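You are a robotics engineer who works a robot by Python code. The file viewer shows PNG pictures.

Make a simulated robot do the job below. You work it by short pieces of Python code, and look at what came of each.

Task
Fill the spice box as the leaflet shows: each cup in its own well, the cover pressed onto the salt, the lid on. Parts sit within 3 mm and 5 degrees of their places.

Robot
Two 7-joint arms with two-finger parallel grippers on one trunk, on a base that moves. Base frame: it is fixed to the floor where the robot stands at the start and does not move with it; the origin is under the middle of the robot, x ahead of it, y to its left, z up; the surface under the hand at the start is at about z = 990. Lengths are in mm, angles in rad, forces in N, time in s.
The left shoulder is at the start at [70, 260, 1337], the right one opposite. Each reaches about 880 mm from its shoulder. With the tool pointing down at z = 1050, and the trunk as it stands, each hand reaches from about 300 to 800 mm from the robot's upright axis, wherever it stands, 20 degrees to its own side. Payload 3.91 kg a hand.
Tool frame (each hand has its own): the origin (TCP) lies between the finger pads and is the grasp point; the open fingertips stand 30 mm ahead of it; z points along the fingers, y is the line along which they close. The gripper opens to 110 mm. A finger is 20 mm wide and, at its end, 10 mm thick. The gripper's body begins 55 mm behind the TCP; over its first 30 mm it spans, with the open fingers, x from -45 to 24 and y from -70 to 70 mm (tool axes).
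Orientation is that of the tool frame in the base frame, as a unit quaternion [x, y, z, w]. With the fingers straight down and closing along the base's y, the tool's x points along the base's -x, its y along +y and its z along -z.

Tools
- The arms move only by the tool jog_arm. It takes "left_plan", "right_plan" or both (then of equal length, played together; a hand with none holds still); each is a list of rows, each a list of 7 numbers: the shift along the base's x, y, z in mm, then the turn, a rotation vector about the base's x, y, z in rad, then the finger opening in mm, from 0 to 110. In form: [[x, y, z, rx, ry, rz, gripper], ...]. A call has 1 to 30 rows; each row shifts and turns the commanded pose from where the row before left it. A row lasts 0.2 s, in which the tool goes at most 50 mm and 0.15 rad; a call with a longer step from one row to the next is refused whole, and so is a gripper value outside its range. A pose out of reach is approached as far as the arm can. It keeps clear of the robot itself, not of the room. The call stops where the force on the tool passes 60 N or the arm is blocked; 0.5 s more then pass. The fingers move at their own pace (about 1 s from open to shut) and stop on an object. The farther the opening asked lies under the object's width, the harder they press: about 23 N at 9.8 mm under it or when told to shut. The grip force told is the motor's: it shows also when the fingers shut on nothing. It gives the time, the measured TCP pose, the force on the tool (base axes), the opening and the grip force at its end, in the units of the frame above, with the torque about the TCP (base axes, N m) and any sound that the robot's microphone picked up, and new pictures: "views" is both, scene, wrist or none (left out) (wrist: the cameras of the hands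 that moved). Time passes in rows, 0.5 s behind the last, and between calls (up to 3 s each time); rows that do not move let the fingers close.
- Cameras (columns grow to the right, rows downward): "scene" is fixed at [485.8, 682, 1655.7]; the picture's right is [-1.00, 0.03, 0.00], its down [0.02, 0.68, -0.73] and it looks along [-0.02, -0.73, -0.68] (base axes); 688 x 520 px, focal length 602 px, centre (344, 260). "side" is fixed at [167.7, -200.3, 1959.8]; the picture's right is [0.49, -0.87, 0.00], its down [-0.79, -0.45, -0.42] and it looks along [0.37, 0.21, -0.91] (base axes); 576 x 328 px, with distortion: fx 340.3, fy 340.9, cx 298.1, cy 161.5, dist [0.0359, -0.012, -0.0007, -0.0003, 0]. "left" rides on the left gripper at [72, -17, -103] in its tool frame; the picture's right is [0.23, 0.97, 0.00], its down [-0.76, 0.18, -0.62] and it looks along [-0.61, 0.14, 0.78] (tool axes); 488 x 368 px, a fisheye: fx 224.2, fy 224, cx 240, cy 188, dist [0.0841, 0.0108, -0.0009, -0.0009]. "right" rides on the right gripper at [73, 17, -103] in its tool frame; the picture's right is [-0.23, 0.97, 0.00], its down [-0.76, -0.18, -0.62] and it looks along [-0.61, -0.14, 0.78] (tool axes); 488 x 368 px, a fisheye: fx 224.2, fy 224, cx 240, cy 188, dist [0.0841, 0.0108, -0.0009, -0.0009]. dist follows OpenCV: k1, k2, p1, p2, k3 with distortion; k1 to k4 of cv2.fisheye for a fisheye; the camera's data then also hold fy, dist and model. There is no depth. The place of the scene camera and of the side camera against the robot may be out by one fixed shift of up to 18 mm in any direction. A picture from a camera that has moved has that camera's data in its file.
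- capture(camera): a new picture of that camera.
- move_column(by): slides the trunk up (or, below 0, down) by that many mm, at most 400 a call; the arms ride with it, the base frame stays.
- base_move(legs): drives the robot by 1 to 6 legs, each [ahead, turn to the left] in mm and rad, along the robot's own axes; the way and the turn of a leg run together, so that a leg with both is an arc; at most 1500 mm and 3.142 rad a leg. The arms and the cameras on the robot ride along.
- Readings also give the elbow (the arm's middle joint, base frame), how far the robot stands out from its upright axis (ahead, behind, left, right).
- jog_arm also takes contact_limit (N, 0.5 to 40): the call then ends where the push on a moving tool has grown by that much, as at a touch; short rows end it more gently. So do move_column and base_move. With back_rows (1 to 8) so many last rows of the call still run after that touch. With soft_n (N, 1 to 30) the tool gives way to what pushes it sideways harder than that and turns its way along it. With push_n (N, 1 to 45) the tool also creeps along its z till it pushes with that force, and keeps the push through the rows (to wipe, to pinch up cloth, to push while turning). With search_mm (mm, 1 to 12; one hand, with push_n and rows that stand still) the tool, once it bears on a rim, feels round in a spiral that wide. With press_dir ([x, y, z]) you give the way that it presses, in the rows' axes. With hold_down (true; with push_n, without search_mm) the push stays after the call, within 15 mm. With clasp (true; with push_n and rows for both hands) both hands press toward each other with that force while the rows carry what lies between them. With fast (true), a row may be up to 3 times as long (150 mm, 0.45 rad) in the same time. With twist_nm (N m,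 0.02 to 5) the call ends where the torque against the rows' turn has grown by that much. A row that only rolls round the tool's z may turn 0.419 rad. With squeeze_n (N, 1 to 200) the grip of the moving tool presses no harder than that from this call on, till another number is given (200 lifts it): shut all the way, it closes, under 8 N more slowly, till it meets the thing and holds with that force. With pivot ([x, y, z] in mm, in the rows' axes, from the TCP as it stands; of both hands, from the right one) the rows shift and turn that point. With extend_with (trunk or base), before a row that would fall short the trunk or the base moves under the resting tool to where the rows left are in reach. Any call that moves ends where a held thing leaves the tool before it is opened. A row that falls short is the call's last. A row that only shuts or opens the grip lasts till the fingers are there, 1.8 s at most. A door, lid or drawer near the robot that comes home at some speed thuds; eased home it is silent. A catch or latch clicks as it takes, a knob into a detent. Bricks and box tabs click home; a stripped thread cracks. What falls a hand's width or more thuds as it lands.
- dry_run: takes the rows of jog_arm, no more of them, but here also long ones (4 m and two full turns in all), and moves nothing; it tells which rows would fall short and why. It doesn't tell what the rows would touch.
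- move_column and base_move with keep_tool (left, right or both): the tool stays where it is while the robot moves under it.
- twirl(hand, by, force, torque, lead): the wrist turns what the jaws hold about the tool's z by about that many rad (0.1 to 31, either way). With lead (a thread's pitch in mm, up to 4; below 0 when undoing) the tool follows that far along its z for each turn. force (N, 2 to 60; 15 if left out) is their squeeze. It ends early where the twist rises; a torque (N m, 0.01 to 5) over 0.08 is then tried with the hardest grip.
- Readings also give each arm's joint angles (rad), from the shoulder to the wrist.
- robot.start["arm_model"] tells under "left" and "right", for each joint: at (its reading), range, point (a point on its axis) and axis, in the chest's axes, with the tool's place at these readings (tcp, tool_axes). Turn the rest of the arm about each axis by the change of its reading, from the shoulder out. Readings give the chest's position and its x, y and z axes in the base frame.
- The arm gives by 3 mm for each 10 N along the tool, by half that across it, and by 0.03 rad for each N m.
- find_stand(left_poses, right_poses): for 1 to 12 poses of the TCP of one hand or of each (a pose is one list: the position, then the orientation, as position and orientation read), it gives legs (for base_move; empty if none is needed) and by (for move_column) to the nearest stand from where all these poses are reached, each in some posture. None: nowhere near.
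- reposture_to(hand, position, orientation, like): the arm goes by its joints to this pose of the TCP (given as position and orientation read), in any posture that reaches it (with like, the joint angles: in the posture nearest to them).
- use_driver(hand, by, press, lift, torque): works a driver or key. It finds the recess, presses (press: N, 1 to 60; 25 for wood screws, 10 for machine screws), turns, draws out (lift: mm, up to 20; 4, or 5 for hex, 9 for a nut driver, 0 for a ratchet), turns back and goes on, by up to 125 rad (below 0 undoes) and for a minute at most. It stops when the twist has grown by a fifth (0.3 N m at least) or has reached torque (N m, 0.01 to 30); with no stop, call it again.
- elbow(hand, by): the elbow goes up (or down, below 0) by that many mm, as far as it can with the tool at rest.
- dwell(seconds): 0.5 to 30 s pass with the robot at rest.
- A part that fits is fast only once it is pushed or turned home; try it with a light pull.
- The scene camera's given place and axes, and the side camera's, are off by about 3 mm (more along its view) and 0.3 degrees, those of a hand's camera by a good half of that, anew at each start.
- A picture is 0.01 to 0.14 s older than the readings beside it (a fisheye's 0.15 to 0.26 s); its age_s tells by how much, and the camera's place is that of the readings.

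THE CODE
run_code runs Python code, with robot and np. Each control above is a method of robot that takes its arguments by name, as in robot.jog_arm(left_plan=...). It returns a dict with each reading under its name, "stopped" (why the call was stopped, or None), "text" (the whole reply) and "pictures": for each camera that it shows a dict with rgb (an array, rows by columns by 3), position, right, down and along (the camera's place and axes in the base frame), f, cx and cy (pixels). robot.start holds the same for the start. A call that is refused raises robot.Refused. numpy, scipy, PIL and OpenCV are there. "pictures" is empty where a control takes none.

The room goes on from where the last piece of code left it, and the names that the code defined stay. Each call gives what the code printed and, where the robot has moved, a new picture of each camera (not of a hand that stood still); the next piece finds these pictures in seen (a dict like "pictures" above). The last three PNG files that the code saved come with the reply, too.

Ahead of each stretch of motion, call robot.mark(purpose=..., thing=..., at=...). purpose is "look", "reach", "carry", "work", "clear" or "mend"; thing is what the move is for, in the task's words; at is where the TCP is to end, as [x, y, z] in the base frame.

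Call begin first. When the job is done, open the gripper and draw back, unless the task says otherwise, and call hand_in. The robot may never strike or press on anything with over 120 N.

Request:
begin()

```text
The code runs in /workdir/runs/start0.
clock: 0.0
left_position: [439.4, 129.0, 1311.5]
left_orientation: [-0.001, 1.0, 0.0, -0.001]
left_force: [0.7, 0.3, -0.2]
left_wrist_torque: [0.0, 0.01, -0.03]
left_gripper_width: 109.9
left_grip_force: 0.1
left_joint angles: [2.585, 0.244, -2.203, 1.984, -0.866, 0.77, -3.011]
left_elbow: [282.4, 325.1, 1643.8]
right_position: [539.1, -140.6, 1274.8]
right_orientation: [0.001, 1.0, 0.0, 0.001]
right_force: [0.9, -0.6, 0.4]
right_wrist_torque: [-0.01, 0.0, 0.03]
right_gripper_width: 110.1
right_grip_force: 0.0
right_joint angles: [2.155, 0.269, -1.864, 1.557, -1.459, 0.562, 2.806]
right_elbow: [384.4, -327.7, 1534.6]
trunk travel left (down, up): [-847.0, 93.0]
robot x, y, heading: [5.1, 0.9, -0.002]
stands out: [589.0, 284.0, 399.0, 404.0]
chest position: [-1.0, -0.7, 1337.9]
chest axes: [[1.0, 0.0, -0.0002], [0.0, 1.0, 0.0], [0.0002, 0.0, 1.0]]
at 0 s; pictures: scene, right, left, side
```

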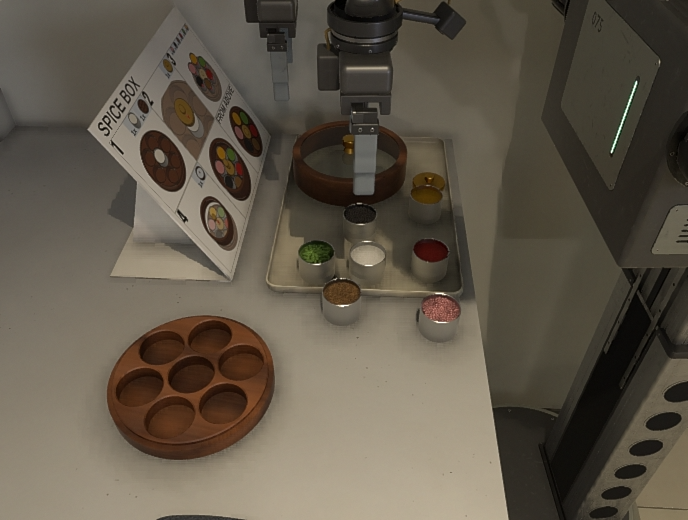

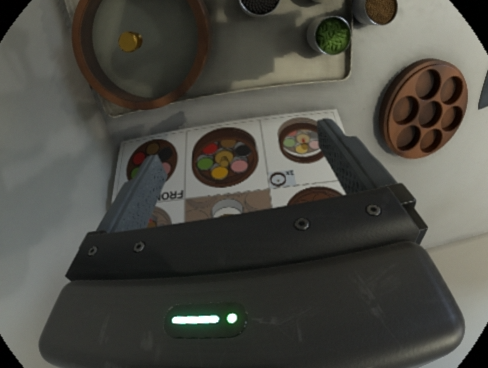

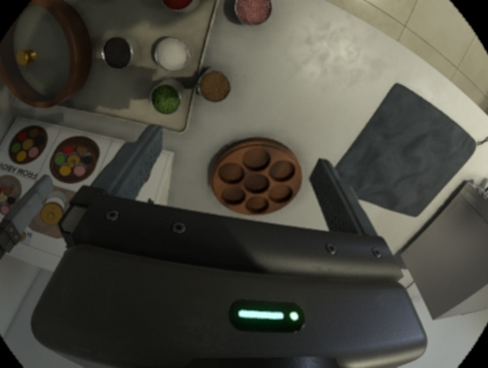

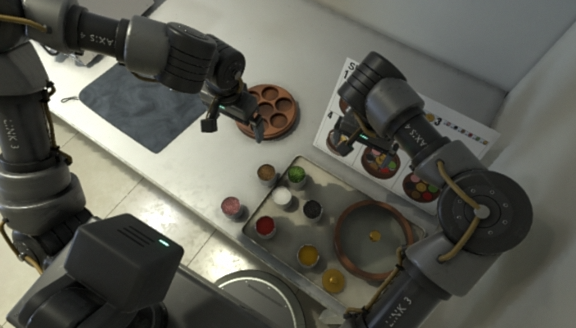

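```python
from PIL import Image
import cv2, os
S=robot.start
print(S.keys())
print({k:{kk:(vv if kk!='rgb' else vv.shape) for kk,vv in v.items()} for k,v in S['pictures'].items()})
print(S['arm_model'])
def crop(p,box,sc,name):
    im=Image.fromarray(p['rgb'] if isinstance(p,dict) else p).crop(box)
    im=im.resize((int(im.width*sc),int(im.height*sc)),Image.BICUBIC); im.save(name)
P=S['pictures']
crop(P['scene'],(80,0,290,290),4.5,'a.png')
crop(P['scene'],(255,100,485,350),4.5,'b.png')
crop(P['right'],(100,95,360,235),5,'c.png')
```

```text
dict_keys(['stopped', 'text', 'clock', 'left_position', 'left_orientation', 'left_force', 'left_wrist_torque', 'left_gripper_width', 'left_grip_force', 'left_joint angles', 'left_elbow', 'right_position', 'right_orientation', 'right_force', 'right_wrist_torque', 'right_gripper_width', 'right_grip_force', 'right_joint angles', 'right_elbow', 'trunk travel left (down, up)', 'robot x, y, heading', 'stands out', 'chest position', 'chest axes', 'pictures', 'arm_model'])
{'scene': {'position': array([ 485.8,  682. , 1655.7]), 'right': array([-0.9996,  0.0282,  0.    ]), 'down': array([ 0.0192,  0.6801, -0.7329]), 'along': array([-0.0207, -0.7326, -0.6803]), 'f': 602.0, 'cx': 344.0, 'cy': 260.0, 'age_s': 0.108, 'rgb': (520, 688, 3)}, 'right': {'position': array([ 464.4, -121.9, 1376.3]), 'right': array([0.2276, 0.9737, 0.0014]), 'down': array([ 0.7618, -0.1789,  0.6226]), 'along': array([ 0.6065, -0.1406, -0.7826]), 'f': 224.2, 'cx': 240.0, 'cy': 188.0, 'fy': 224.0, 'dist': array([ 0.0841,  0.0108, -0.0009, -0.0009]), 'model': 'fisheye', 'age_s': 0.239, 'rgb': (368, 488, 3)}, 'left': {'position': array([ 366. ,  112.4, 1414.2]), 'right': array([-2.278e-01,  9.737e-01, -9.000e-04]), 'down': array([0.7604, 0.1785, 0.6245]), 'along': array([ 0.6082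,  0.1415, -0.7811]), 'f': 224.2, 'cx': 240.0, 'cy': 188.0, 'fy': 224.0, 'dist': array([ 0.0841,  0.0108, -0.0009, -0.0009]), 'model': 'fisheye', 'age_s': 0.208, 'rgb': (368, 488, 3)}, 'side': {'position': array([ 167.7, -200.3, 1959.8]), 'right': array([ 0.495 , -0.8689,  0.    ]), 'down': array([-0.7874, -0.4486, -0.4229]), 'along': array([ 0.3675,  0.2093, -0.9062]), 'f': 340.3, 'cx': 298.1, 'cy': 161.5, 'fy': 340.9, 'dist': array([ 0.0359, -0.012 , -0.0007, -0.0003,  0.    ]), 'model': 'radial', 'age_s': 0.06, 'rgb': (328, 576, 3)}}
{'left': {'at': [2.58536, 0.24435, -2.20208, 1.98496, -0.86621, 0.76917, -3.00999], 'range': [[-1.15192, 2.96706], [-0.40143, 2.56563], [-2.56563, 2.56563], [0.03491, 2.51327], [-1.46608, 1.46608], [-2.00713, 2.00713], [-3.00197, 3.00197]], 'point': [[69.8, 187.8, 0.1], [69.8, 260.2, 0.1], [127.9, 287.6, 93.6], [282.3, 327.4, 307.4], [385.0, 135.5, 221.1], [438.4, 128.4, 165.4], [438.5, 128.4, 110.4]], 'axis': [[0.0, -1.0, 0.0], [-0.8493, 0.0, 0.5279], [-0.5122, -0.2419, -0.8241], [0.6103, 0.5726, -0.5474], [-0.7121, 0.0937, -0.6958], [0.1308, 0.9914, -0.0003], [-0.0004, 0.0003, 1.0]], 'slides': [False, False, False, False, False, False, False], 'tcp': [438.5, 128.4, -24.6], 'tool_axes': [[-1.0, -0.0005, -0.0004], [-0.0005, 1.0, -0.0003], [0.0004, -0.0003, -1.0]]}, 'right': {'at': [2.15548, 0.26826, -1.86349, 1.55666, -1.45997, 0.56252, 2.80701], 'range': [[-1.15192, 2.96706], [-0.40143, 2.56563], [-2.56563, 2.56563], [0.03491, 2.51327], [-1.46608, 1.46608], [-2.00713, 2.00713], [-3.00197, 3.00197]], 'point': [[69.8, -187.8, 0.1], [69.8, -260.1, 0.1], [161.0, -290.2, 60.5], [385.5, -331.8, 198.4], [498.9, -127.1, 193.4], [538.0, -140.6, 127.8], [538.1, -140.6, 72.8]], 'axis': [[0.0, -1.0, 0.0], [0.5521, 0.0, -0.8338], [0.804, -0.2651, 0.5324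], [-0.4649, 0.2782, 0.8405], [0.7986, -0.278, 0.5337], [0.3284, 0.9445, 0.0007], [0.0006, 0.0005, -1.0]], 'slides': [False, False, False, False, False, False, False], 'tcp': [538.2, -140.5, -62.2], 'tool_axes': [[-1.0, 0.0001, -0.0006], [0.0001, 1.0, 0.0005], [0.0006, 0.0005, -1.0]]}}
at 0 s; pictures: a.png, b.png, c.png
```

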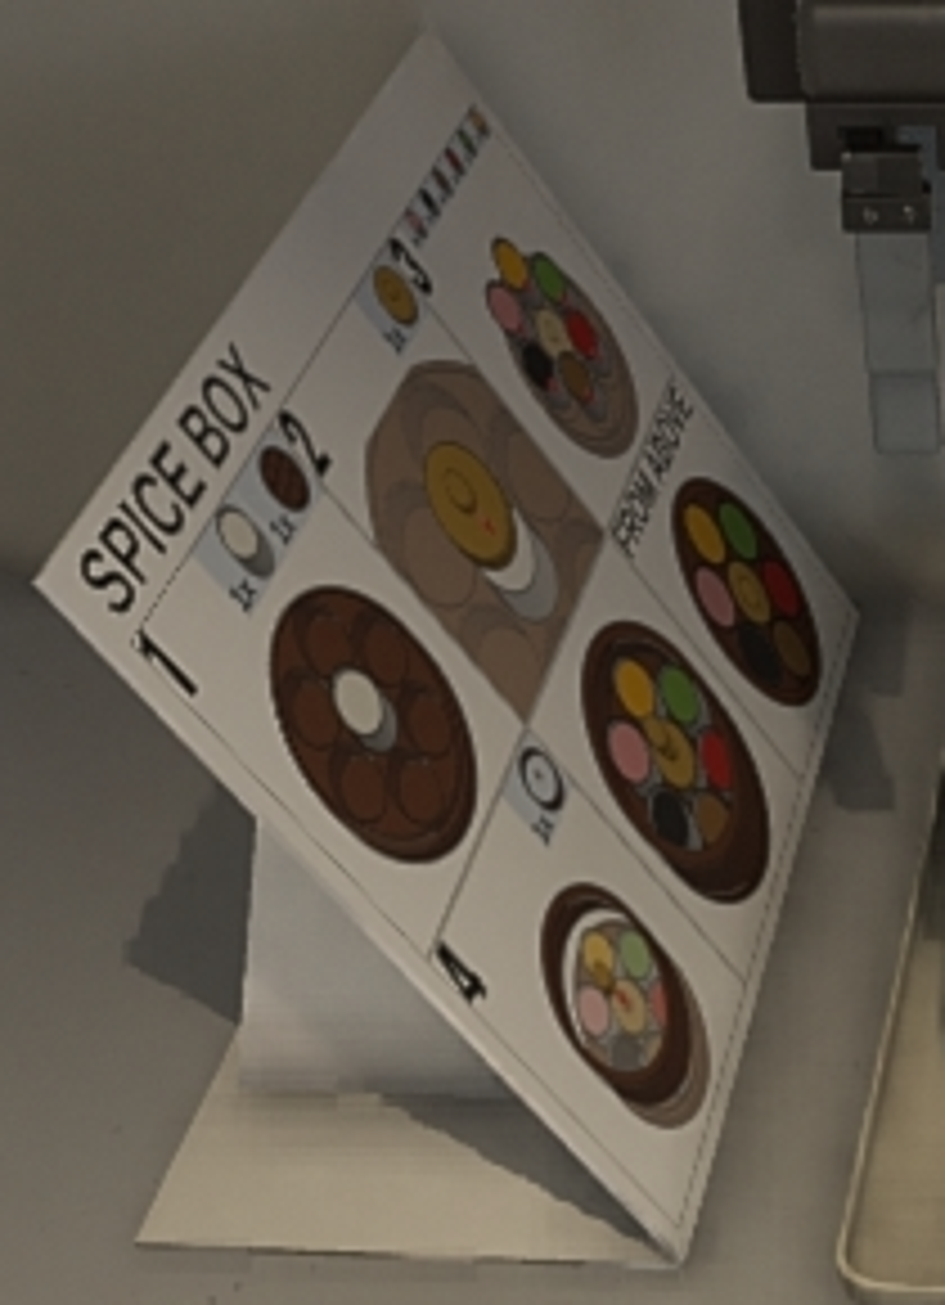

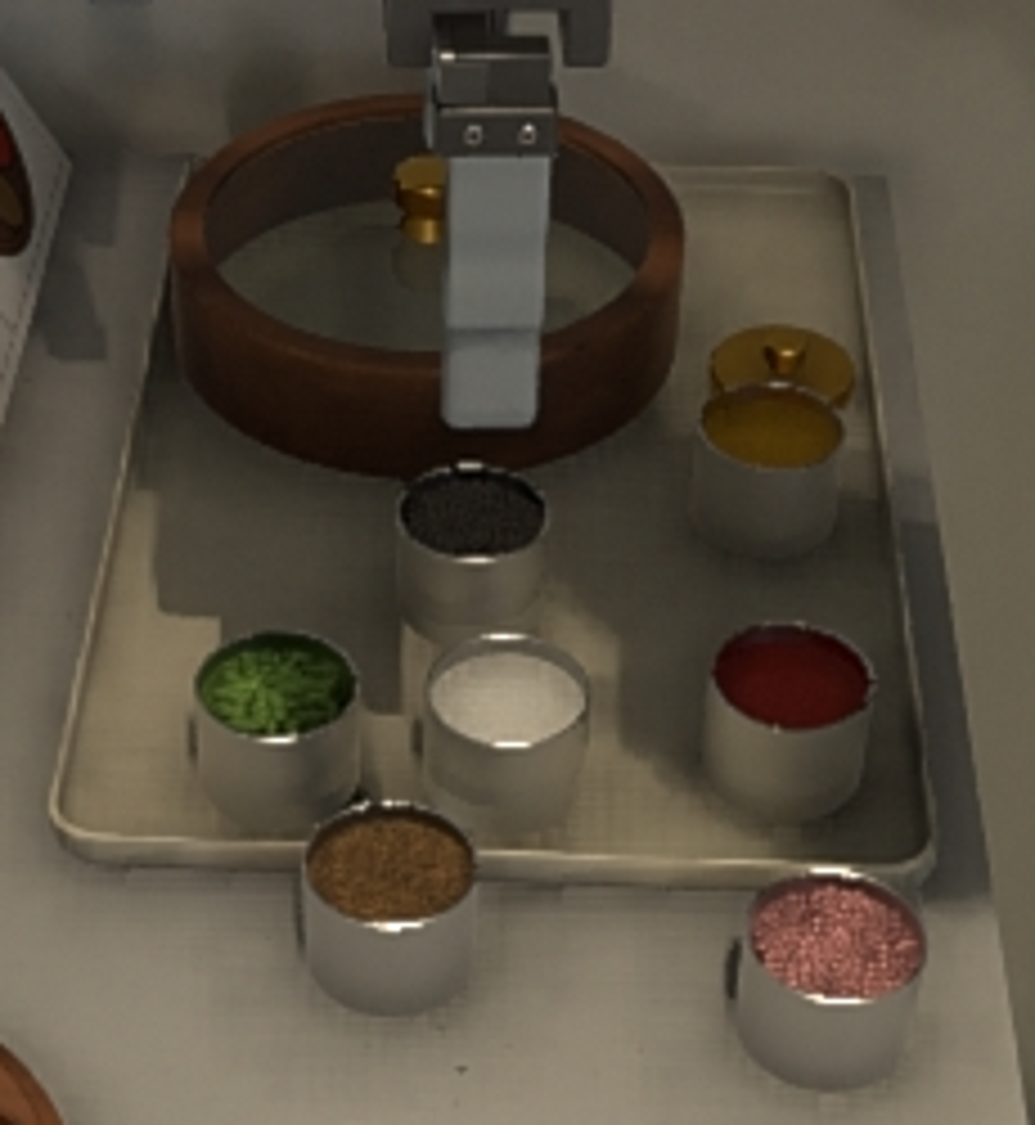

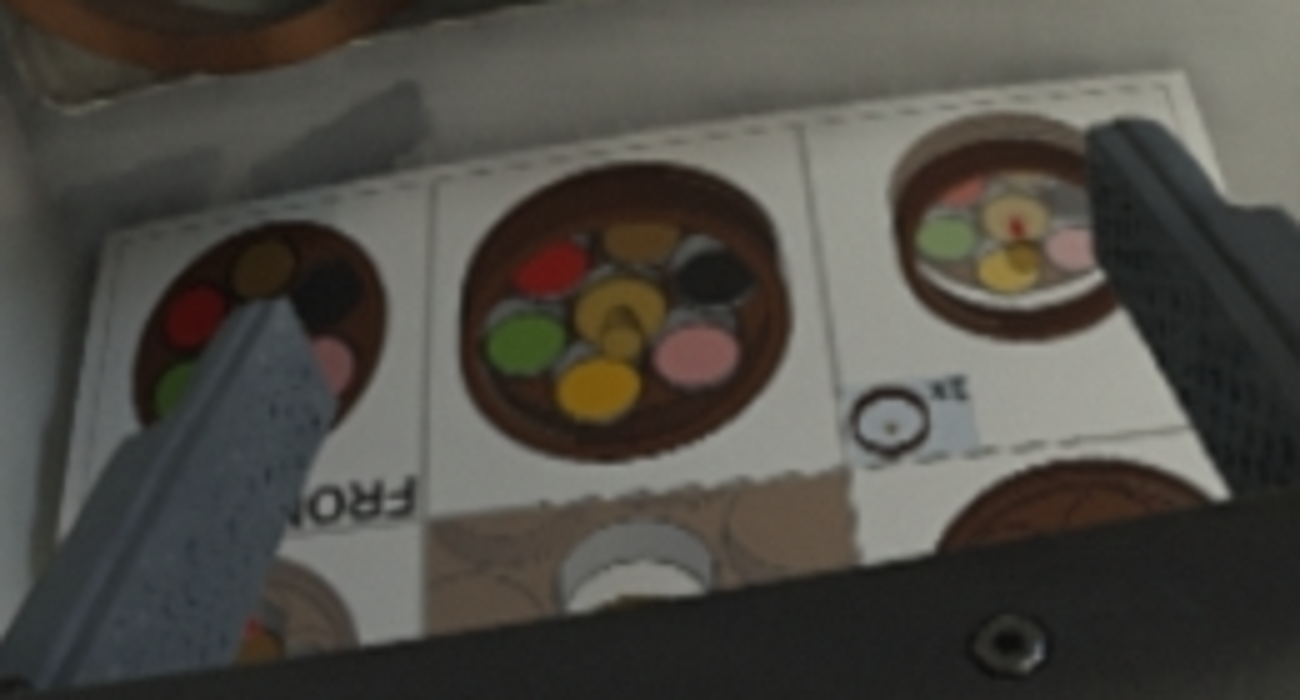

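```python
def avg(cam,n=8):
    ps=[robot.capture(camera=cam)['pictures'][cam] for i in range(n)]
    p=dict(ps[-1]); p['f32']=np.mean([q['rgb'].astype(np.float32) for q in ps],0); p['rgb']=np.clip(p['f32']+.5,0,255).astype(np.uint8)
    return p
A0={c:avg(c,10) for c in ['scene','side','left','right']}
src=np.float32([[80+33/4.5,582/4.5],[80+428/4.5,30/4.5],[80+859/4.5,612/4.5],[80+685/4.5,1262/4.5]])-0.5
W,H=1500,1050
M=cv2.getPerspectiveTransform(src,np.float32([[0,0],[W,0],[W,H],[0,H]]))
im=cv2.warpPerspective(A0['scene']['f32'],M,(W,H),flags=cv2.INTER_CUBIC)
Image.fromarray(np.clip(im*1.8,0,255).astype(np.uint8)).save('a.png')
crop(A0['scene'],(95,300,290,470),6,'b.png')
crop(A0['side'],(200,50,510,320),4.5,'c.png')
```

```text
at 0 s; pictures: a.png, b.png, c.png
```

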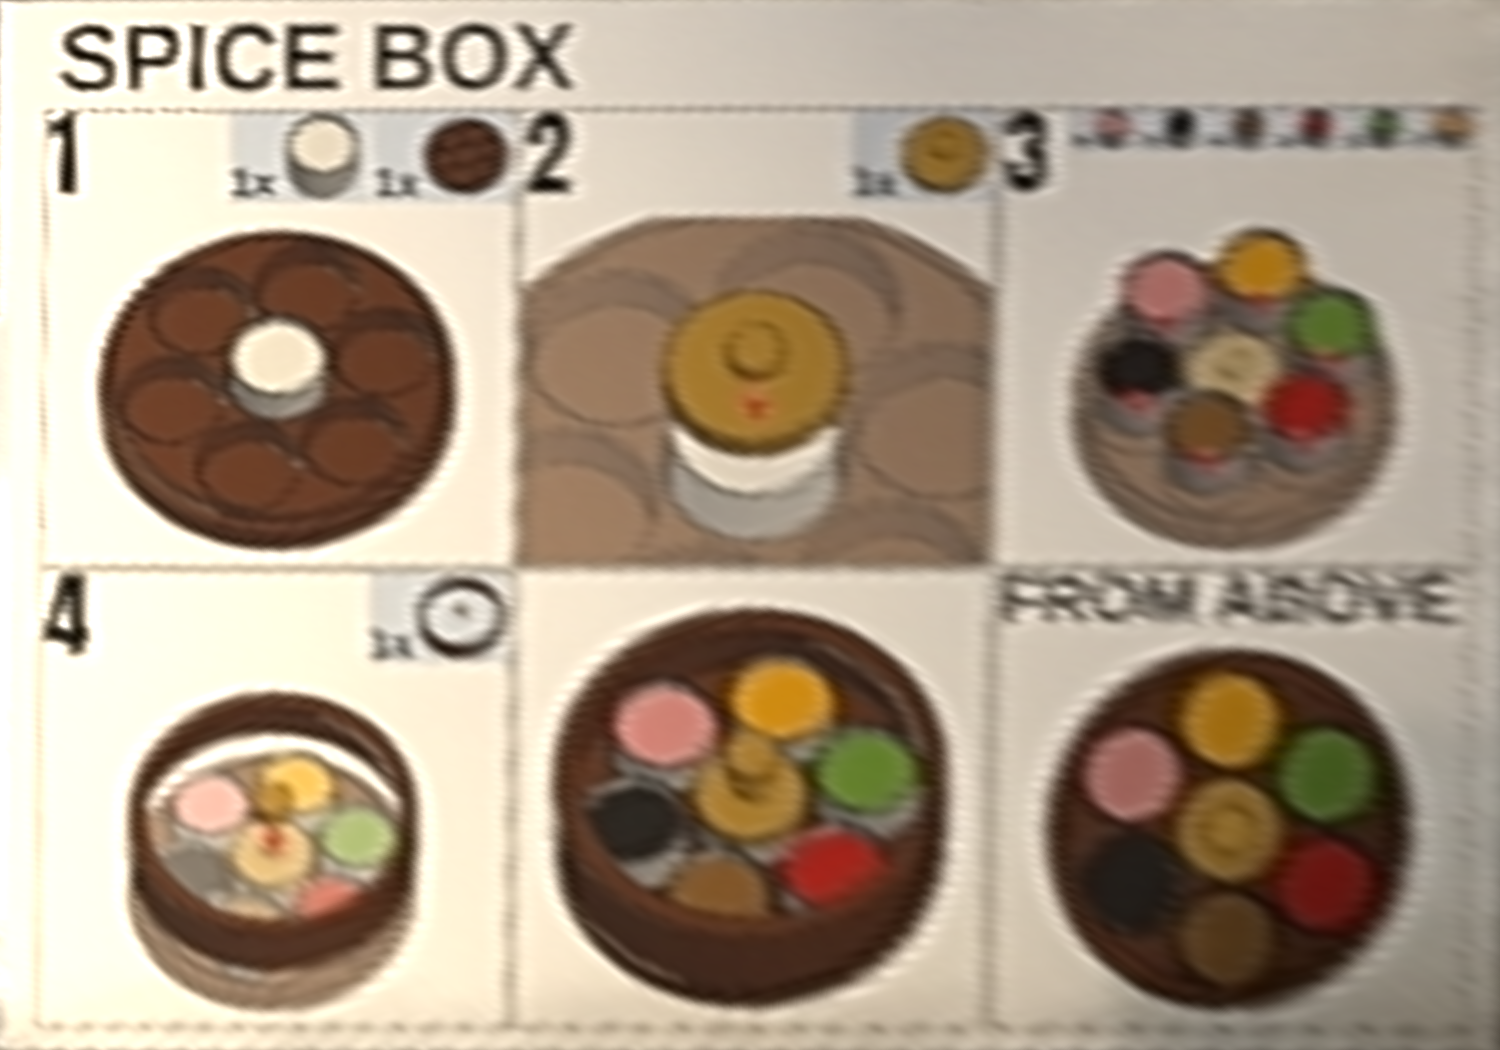

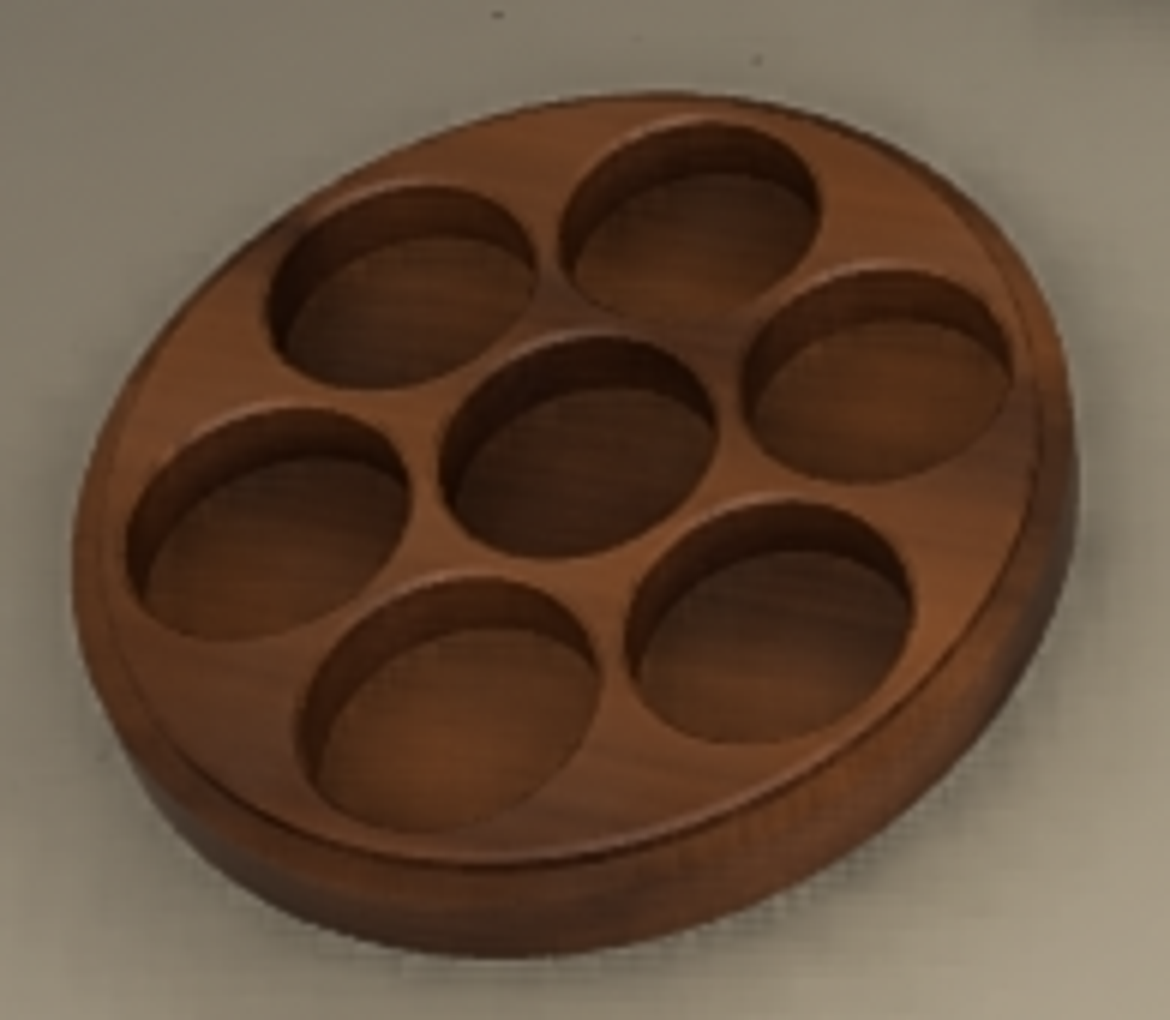

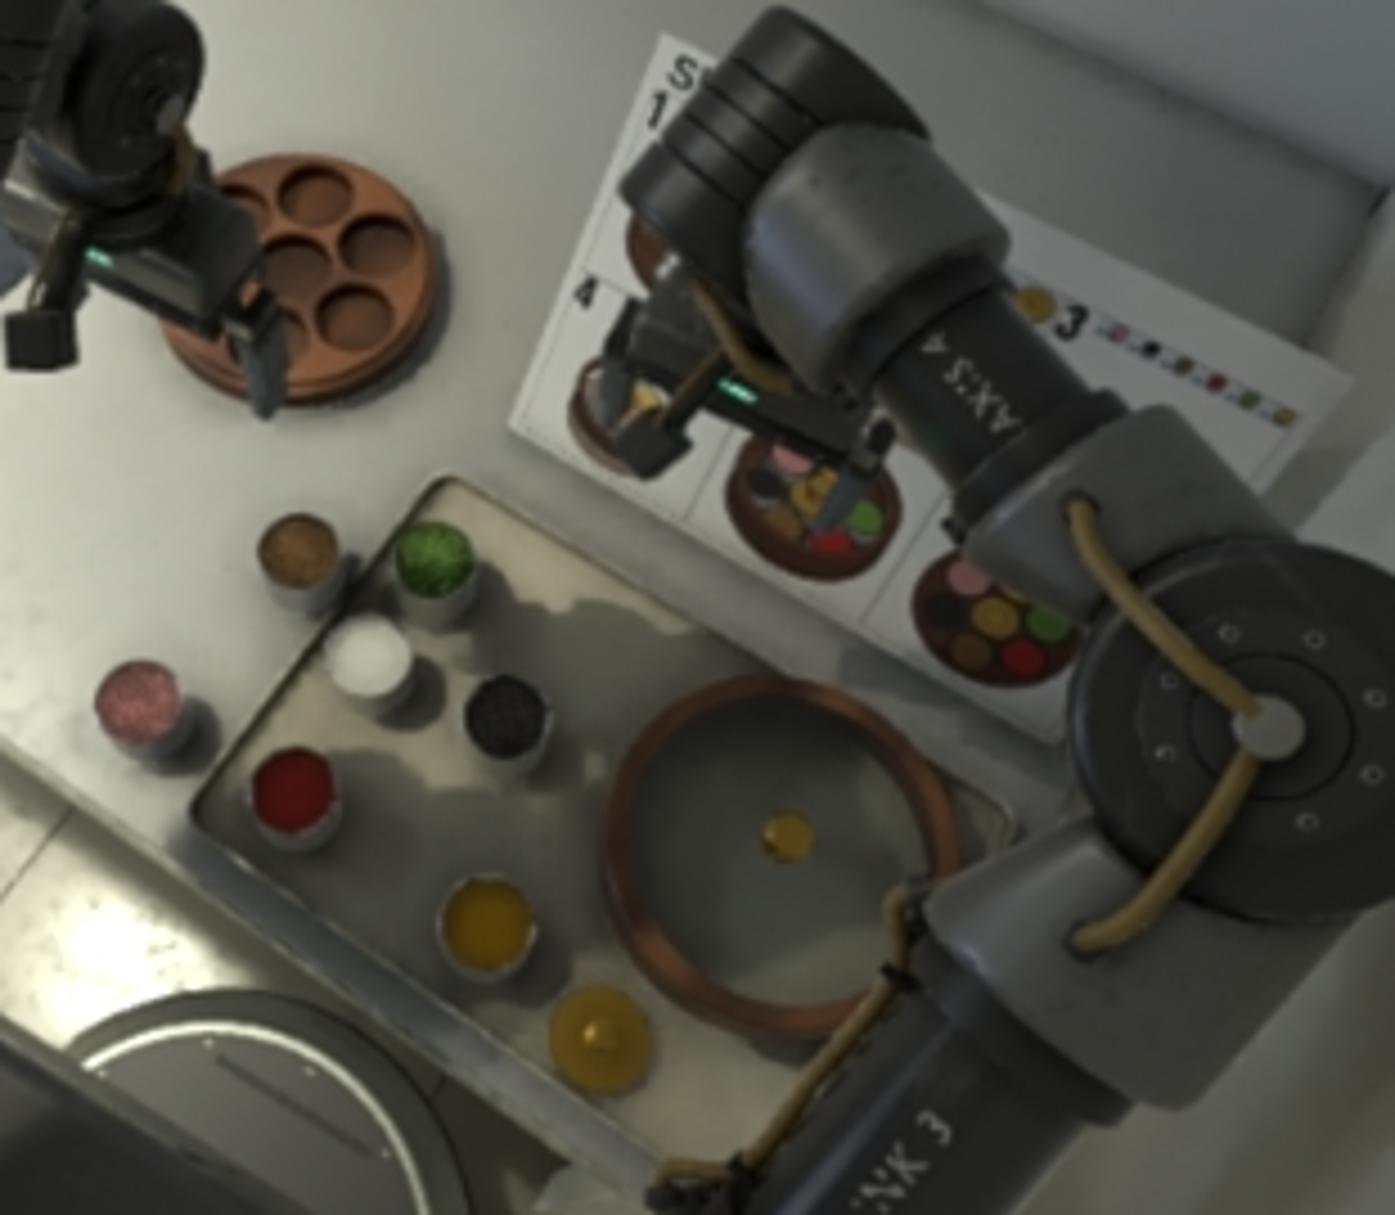

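```python
from scipy.spatial.transform import Rotation as Rot
from scipy.optimize import least_squares, minimize
from scipy import ndimage as ndi
def Rcam(p):
    R=np.array([p['right'],p['down'],p['along']],float)
    u,s,vt=np.linalg.svd(R); return u@vt
def proj(p,X):
    X=np.asarray(X,float); sh=X.shape[:-1]
    c=(X.reshape(-1,3)-p['position'])@Rcam(p).T
    fx=p['f'];fy=p.get('fy',fx); m=p.get('model')
    if m=='fisheye':
        r=np.hypot(c[:,0],c[:,1])+1e-12; th=np.arctan2(r,c[:,2]); k=p['dist']
        td=th*(1+k[0]*th**2+k[1]*th**4+k[2]*th**6+k[3]*th**8)
        x=c[:,0]/r*td;y=c[:,1]/r*td
    else:
        x=c[:,0]/c[:,2];y=c[:,1]/c[:,2]
        if m=='radial':
            k1,k2,p1,p2,k3=p['dist'];r2=x*x+y*y;g=1+k1*r2+k2*r2**2+k3*r2**3
            x,y=x*g+2*p1*x*y+p2*(r2+2*x*x),y*g+p1*(r2+2*y*y)+2*p2*x*y
    return np.stack([fx*x+p['cx'],fy*y+p['cy']],-1).reshape(sh+(2,))
def ray(p,uv):
    uv=np.asarray(uv,float).reshape(-1,2)
    fx=p['f'];fy=p.get('fy',fx); m=p.get('model')
    x=(uv[:,0]-p['cx'])/fx;y=(uv[:,1]-p['cy'])/fy
    if m=='fisheye':
        td=np.hypot(x,y)+1e-12;th=td.copy();k=p['dist']
        for i in range(30): th=td/(1+k[0]*th**2+k[1]*th**4+k[2]*th**6+k[3]*th**8)
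        d=np.stack([x/td*np.sin(th),y/td*np.sin(th),np.cos(th)],-1)
    else:
        if m=='radial':
            K=np.array([[fx,0,p['cx']],[0,fy,p['cy']],[0,0,1]])
            q=cv2.undistortPoints(uv.reshape(-1,1,2),K,np.array(p['dist'])).reshape(-1,2);x,y=q.T
        d=np.stack([x,y,np.ones_like(x)],-1);d/=np.linalg.norm(d,axis=1)[:,None]
    return d@Rcam(p)
def onz(p,uv,z):
    d=ray(p,uv);t=(z-p['position'][2])/d[:,2]
    return np.squeeze(p['position']+d*t[:,None])
def tri(obs):
    A=np.zeros((3,3));b=np.zeros(3)
    for p,uv in obs:
        d=ray(p,uv)[0];M=np.eye(3)-np.outer(d,d);A+=M;b+=M@p['position']
    X=np.linalg.solve(A,b)
    return X,[np.round(proj(p,X)-uv,1) for p,uv in obs]
def ortho(p,cx,cy,z,half,res=0.25,gain=1.5,name=None,grid=10):
    # up = +x, left = +y
    n=int(2*half/res); a=half-(np.arange(n)+.5)*res
    X=np.stack([np.broadcast_to(cx+a[:,None],(n,n)),np.broadcast_to(cy+a[None,:],(n,n)),np.full((n,n),z)],-1)
    uv=proj(p,X).astype(np.float32)
    im=cv2.remap(p.get('f32',p['rgb'].astype(np.float32)),uv[...,0],uv[...,1],cv2.INTER_CUBIC)
    im=np.clip(im*gain,0,255).astype(np.uint8)
    if name: Image.fromarray(im).save(name)
    return im
np.set_printoptions(precision=2,suppress=True,linewidth=160)
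sc=lambda x,y:(255+x/4.5-.5,100+y/4.5-.5)
sd=lambda x,y:(200+x/4.5-.5,50+y/4.5-.5)
pts={'salt':dict(scene=sc(508,690),side=sd(369,655),left=(170,53)),
'green':dict(scene=sc(277,685),side=sd(435,557),left=(166,98),right=(333,35)),
'brown':dict(scene=sc(390,865),side=sd(299,550),left=(214,85)),
'black':dict(scene=sc(473,512),side=sd(506,715),left=(117,51)),
'pink':dict(scene=sc(836,936),side=sd(139,701),left=(253,9)),
'red':dict(scene=sc(793,677),side=sd(294,791)),
'yellow':dict(scene=sc(772,426),side=sd(487,922)),
'cover':dict(scene=sc(786,348),side=sd(599,1035)),
'lid':dict(scene=sc(424,175),side=sd(788,836),right=(128,42),left=(24,57)),
'box':dict(scene=(95+578/6-.5,300+445/6-.5),side=sd(293,268),left=(256,183))}
for k,v in pts.items():
    print(k,*tri([(A0[c],uv) for c,uv in v.items()]))
for nm,uv in [('lf BL',(80+685/4.5,1262/4.5)),('lf BR',(80+859/4.5,612/4.5))]: print(nm,onz(A0['scene'],uv,990))
print(tri([(A0['scene'],(80+33/4.5,582/4.5)),(A0['side'],sd(663,33))]))
print(tri([(A0['scene'],(80+428/4.5,30/4.5)),(A0['side'],sd(1353,378))]))
crop(A0['left'],(0,0,320,230),4.5,'a.png')
crop(A0['right'],(50,0,488,170),3.4,'b.png')
```

```text
salt [ 425.96    4.82 1035.65] [array([3.3, 2.4]), array([-1. , -0.2]), array([-4.1,  3.3])]
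green [ 500.26    4.17 1038.97] [array([5.9, 2.6]), array([-2.5,  0.4]), array([-4.8,  2.1]), array([-0.1,  6.9])]
brown [ 466.87   83.44 1032.51] [array([4.2, 2.7]), array([-1.1, -0.3]), array([-4.3,  3.5])]
black [ 433.81  -89.62 1035.38] [array([2.8, 3.4]), array([-1.2, -0. ]), array([-4.9,  3.6])]
pink [ 331.77  116.98 1033.55] [array([2.6, 1.8]), array([-0.9, -1.3]), array([-4.4,  0.2])]
red [ 330.91   -3.63 1035.88] [array([1.2, 0.3]), array([ 0.5, -0.5])]
yellow [ 320.48 -144.09 1037.74] [array([1. , 0.3]), array([ 0.5, -0.5])]
cover [ 301.01 -230.78 1012.43] [array([1. , 0.3]), array([ 0.5, -0.5])]
lid [ 442.25 -268.76 1065.01] [array([4.4, 4.1]), array([-2.2, -0.3]), array([0.2, 7.2]), array([-5. ,  1.2])]
box [ 662.73  210.98 1015.8 ] [array([5.8, 4.2]), array([-0.6, -0.8]), array([-3.3,  2.5])]
lf BL [642.09   7.31 990.  ]
lf BR [ 607.48 -419.73  990.  ]
(array([ 788.54,    1.99, 1255.57]), [array([3.1, 1.9]), array([ 0.7, -1.5])])
(array([ 752.77, -414.33, 1257.  ]), [array([1.2, 0.9]), array([ 0.6, -0.9])])
at 0 s; pictures: a.png, b.png
```

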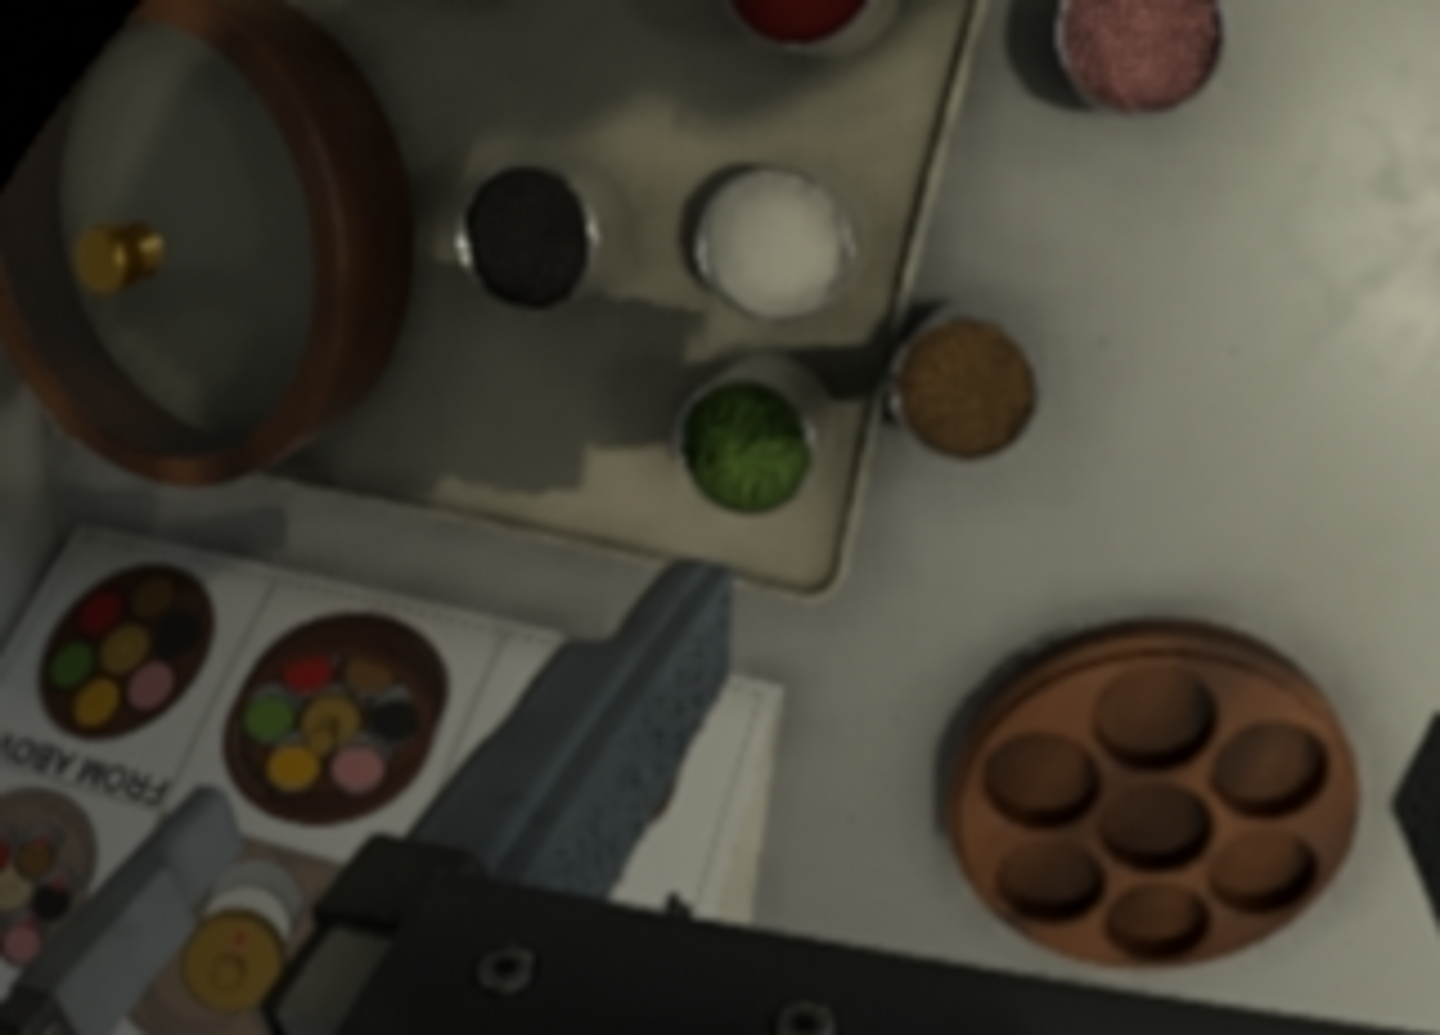

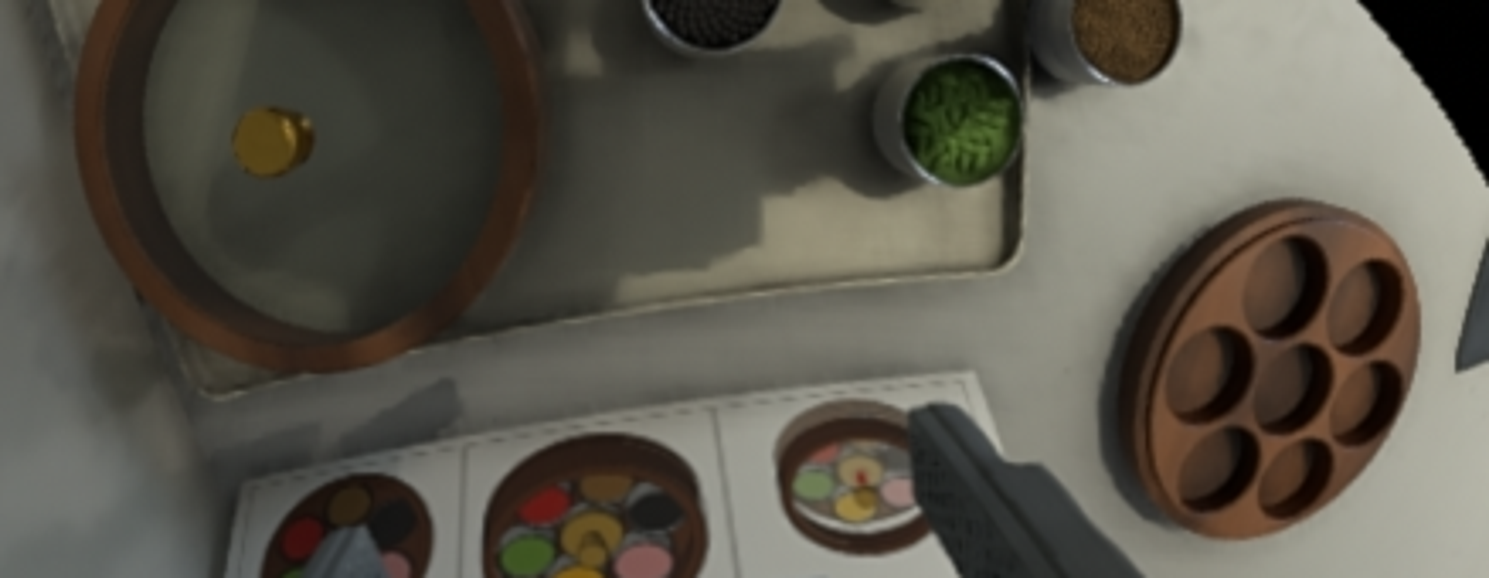

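```python
lf=lambda x,y:(x/4.5-.5,y/4.5-.5)
rt=lambda x,y:(50+x/3.4-.5,y/3.4-.5)
s6=lambda x,y:(95+x/6-.5,300+y/6-.5)
sl=lambda x,y:(80+x/4.5-.5,y/4.5-.5)
pts={'salt':dict(scene=sc(508,690),side=sd(369,655),left=lf(775,241)),
'green':dict(scene=sc(277,685),side=sd(435,557),left=lf(746,445),right=rt(962,120)),
'brown':dict(scene=sc(390,865),side=sd(299,550),left=lf(964,388)),
'black':dict(scene=sc(473,512),side=sd(506,715),left=lf(529,237)),
'pink':dict(scene=sc(836,936),side=sd(139,701)),
'red':dict(scene=sc(793,677),side=sd(294,791)),
'yellow':dict(scene=sc(772,426),side=sd(487,922)),
'cover':dict(scene=sc(786,348),side=sd(599,1035)),
'lid':dict(scene=sc(424,175),side=sd(788,836),right=rt(263,142),left=lf(100,261)),
'wc':dict(scene=s6(578,444),side=sd(293,268),left=lf(1154,823),right=rt(1292,388)),
'w0':dict(scene=s6(877,373),left=lf(1154,717),right=rt(1286,286)),
'w1':dict(scene=s6(770,621),left=lf(1270,768),right=rt(1365,305)),
'w2':dict(scene=s6(448,702),left=lf(1262,870),right=rt(1366,402),side=sd(315,196)),
'w3':dict(scene=s6(268,522),left=lf(1157,921),right=rt(1296,477),side=sd(378,248)),
'w4':dict(scene=s6(402,285),left=lf(1050,879),right=rt(1219,468),side=sd(354,317)),
'w5':dict(scene=s6(690,220),left=lf(1042,778),right=rt(1210,374)),
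'BL':dict(scene=sl(685,1262),left=lf(783,684),right=rt(974,372),side=sd(509,428)),
'BR':dict(scene=sl(859,612),left=lf(80,526),right=rt(243,481)),
'TL':dict(scene=sl(33,582),side=sd(663,33)),
'TR':dict(scene=sl(428,30),side=sd(1353,378))}
cams=['scene','side','left','right']
def adj(p,v):
    # v: shift in camera axes (mm), rotation in camera axes (deg)
    q=dict(p);R=Rcam(p)
    q['position']=p['position']+np.asarray(v[:3])@R
    R2=Rot.from_rotvec(np.radians(v[3:6])).as_matrix().T@R
    q['right'],q['down'],q['along']=R2
    return q
names=list(pts)
X0=np.array([tri([(A0[c],uv) for c,uv in pts[k].items()])[0] for k in names])
def unpack(x):
    sh=x[:3];cv=x[3:27].reshape(4,6).copy()
    for i in (0,1): cv[i,:3]+=Rcam(A0[cams[i]])@sh
    return dict(zip(cams,cv)),x[27:].reshape(-1,3)
def res(x):
    cv,X=unpack(x);C={c:adj(A0[c],cv[c]) for c in cams}
    r=[x[:3]/10,x[3:27]/np.array([2,2,3,.25,.25,.25]*2+[1.5,1.5,1.5,.15,.15,.15]*2)]
    for k,Xk in zip(names,X):
        for c,uv in pts[k].items(): r.append((proj(C[c],Xk)-uv)/0.4)
    return np.concatenate(r)
so=least_squares(res,np.r_[np.zeros(27),X0.ravel()],loss='soft_l1')
CV,X=unpack(so.x);print(so.x[:3],'\n',so.x[3:27].reshape(4,6),np.std(so.fun[27:])*.4)
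E=dict(zip(names,X))
for k in E: print(k,E[k])
for i in range(6): d=E['w%d'%i]-E['wc'];print(np.hypot(*d[:2]),np.degrees(np.arctan2(d[1],d[0])))
C0={c:adj(A0[c],CV[c]) for c in cams}
ortho(C0['scene'],*E['wc'],115,0.2,name='a.png');
ortho(C0['side'],430,-130,1035,300,0.5,name='b.png');
```

```text
[-16.83   3.38 -10.66] 
 [[ 0.35  0.68  1.91  0.11 -0.08 -0.17]
 [-0.18 -0.38 -1.4   0.62 -0.12 -0.11]
 [-0.55 -1.23 -4.43  0.13 -0.07  0.28]
 [ 1.83  1.14  1.87 -0.07  0.    0.08]] 2.6786840285091698
salt [ 415.39   11.45 1034.44]
green [ 493.42    7.47 1034.75]
brown [ 456.96   88.31 1030.76]
black [ 423.59  -82.72 1036.04]
pink [ 320.3   121.27 1029.77]
red [ 318.84    5.66 1033.22]
yellow [ 308.64 -134.22 1034.43]
cover [ 289.65 -220.39 1009.36]
lid [ 434.79 -264.27 1065.18]
wc [ 651.02  214.75 1015.88]
w0 [ 589.71  197.7  1016.47]
w1 [ 604.98  259.88 1015.87]
w2 [ 666.94  277.4  1016.13]
w3 [ 712.53  233.   1015.92]
w4 [ 696.66  170.99 1016.31]
w5 [ 635.76  153.87 1016.33]
BL [624.12  21.88 992.6 ]
BR [ 590.65 -391.46  996.8 ]
TL [ 773.4    11.29 1251.36]
TR [ 739.21 -404.55 1251.32]
63.6292415327326 -164.46337336615946
64.46589040676805 135.57080042655787
64.64260993574385 75.73886151958342
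64.16469870171116 16.527170589019246
63.228281297531964 -43.79553016680974
62.75788398874631 -104.07007693872542
at 0 s; pictures: a.png, b.png
```

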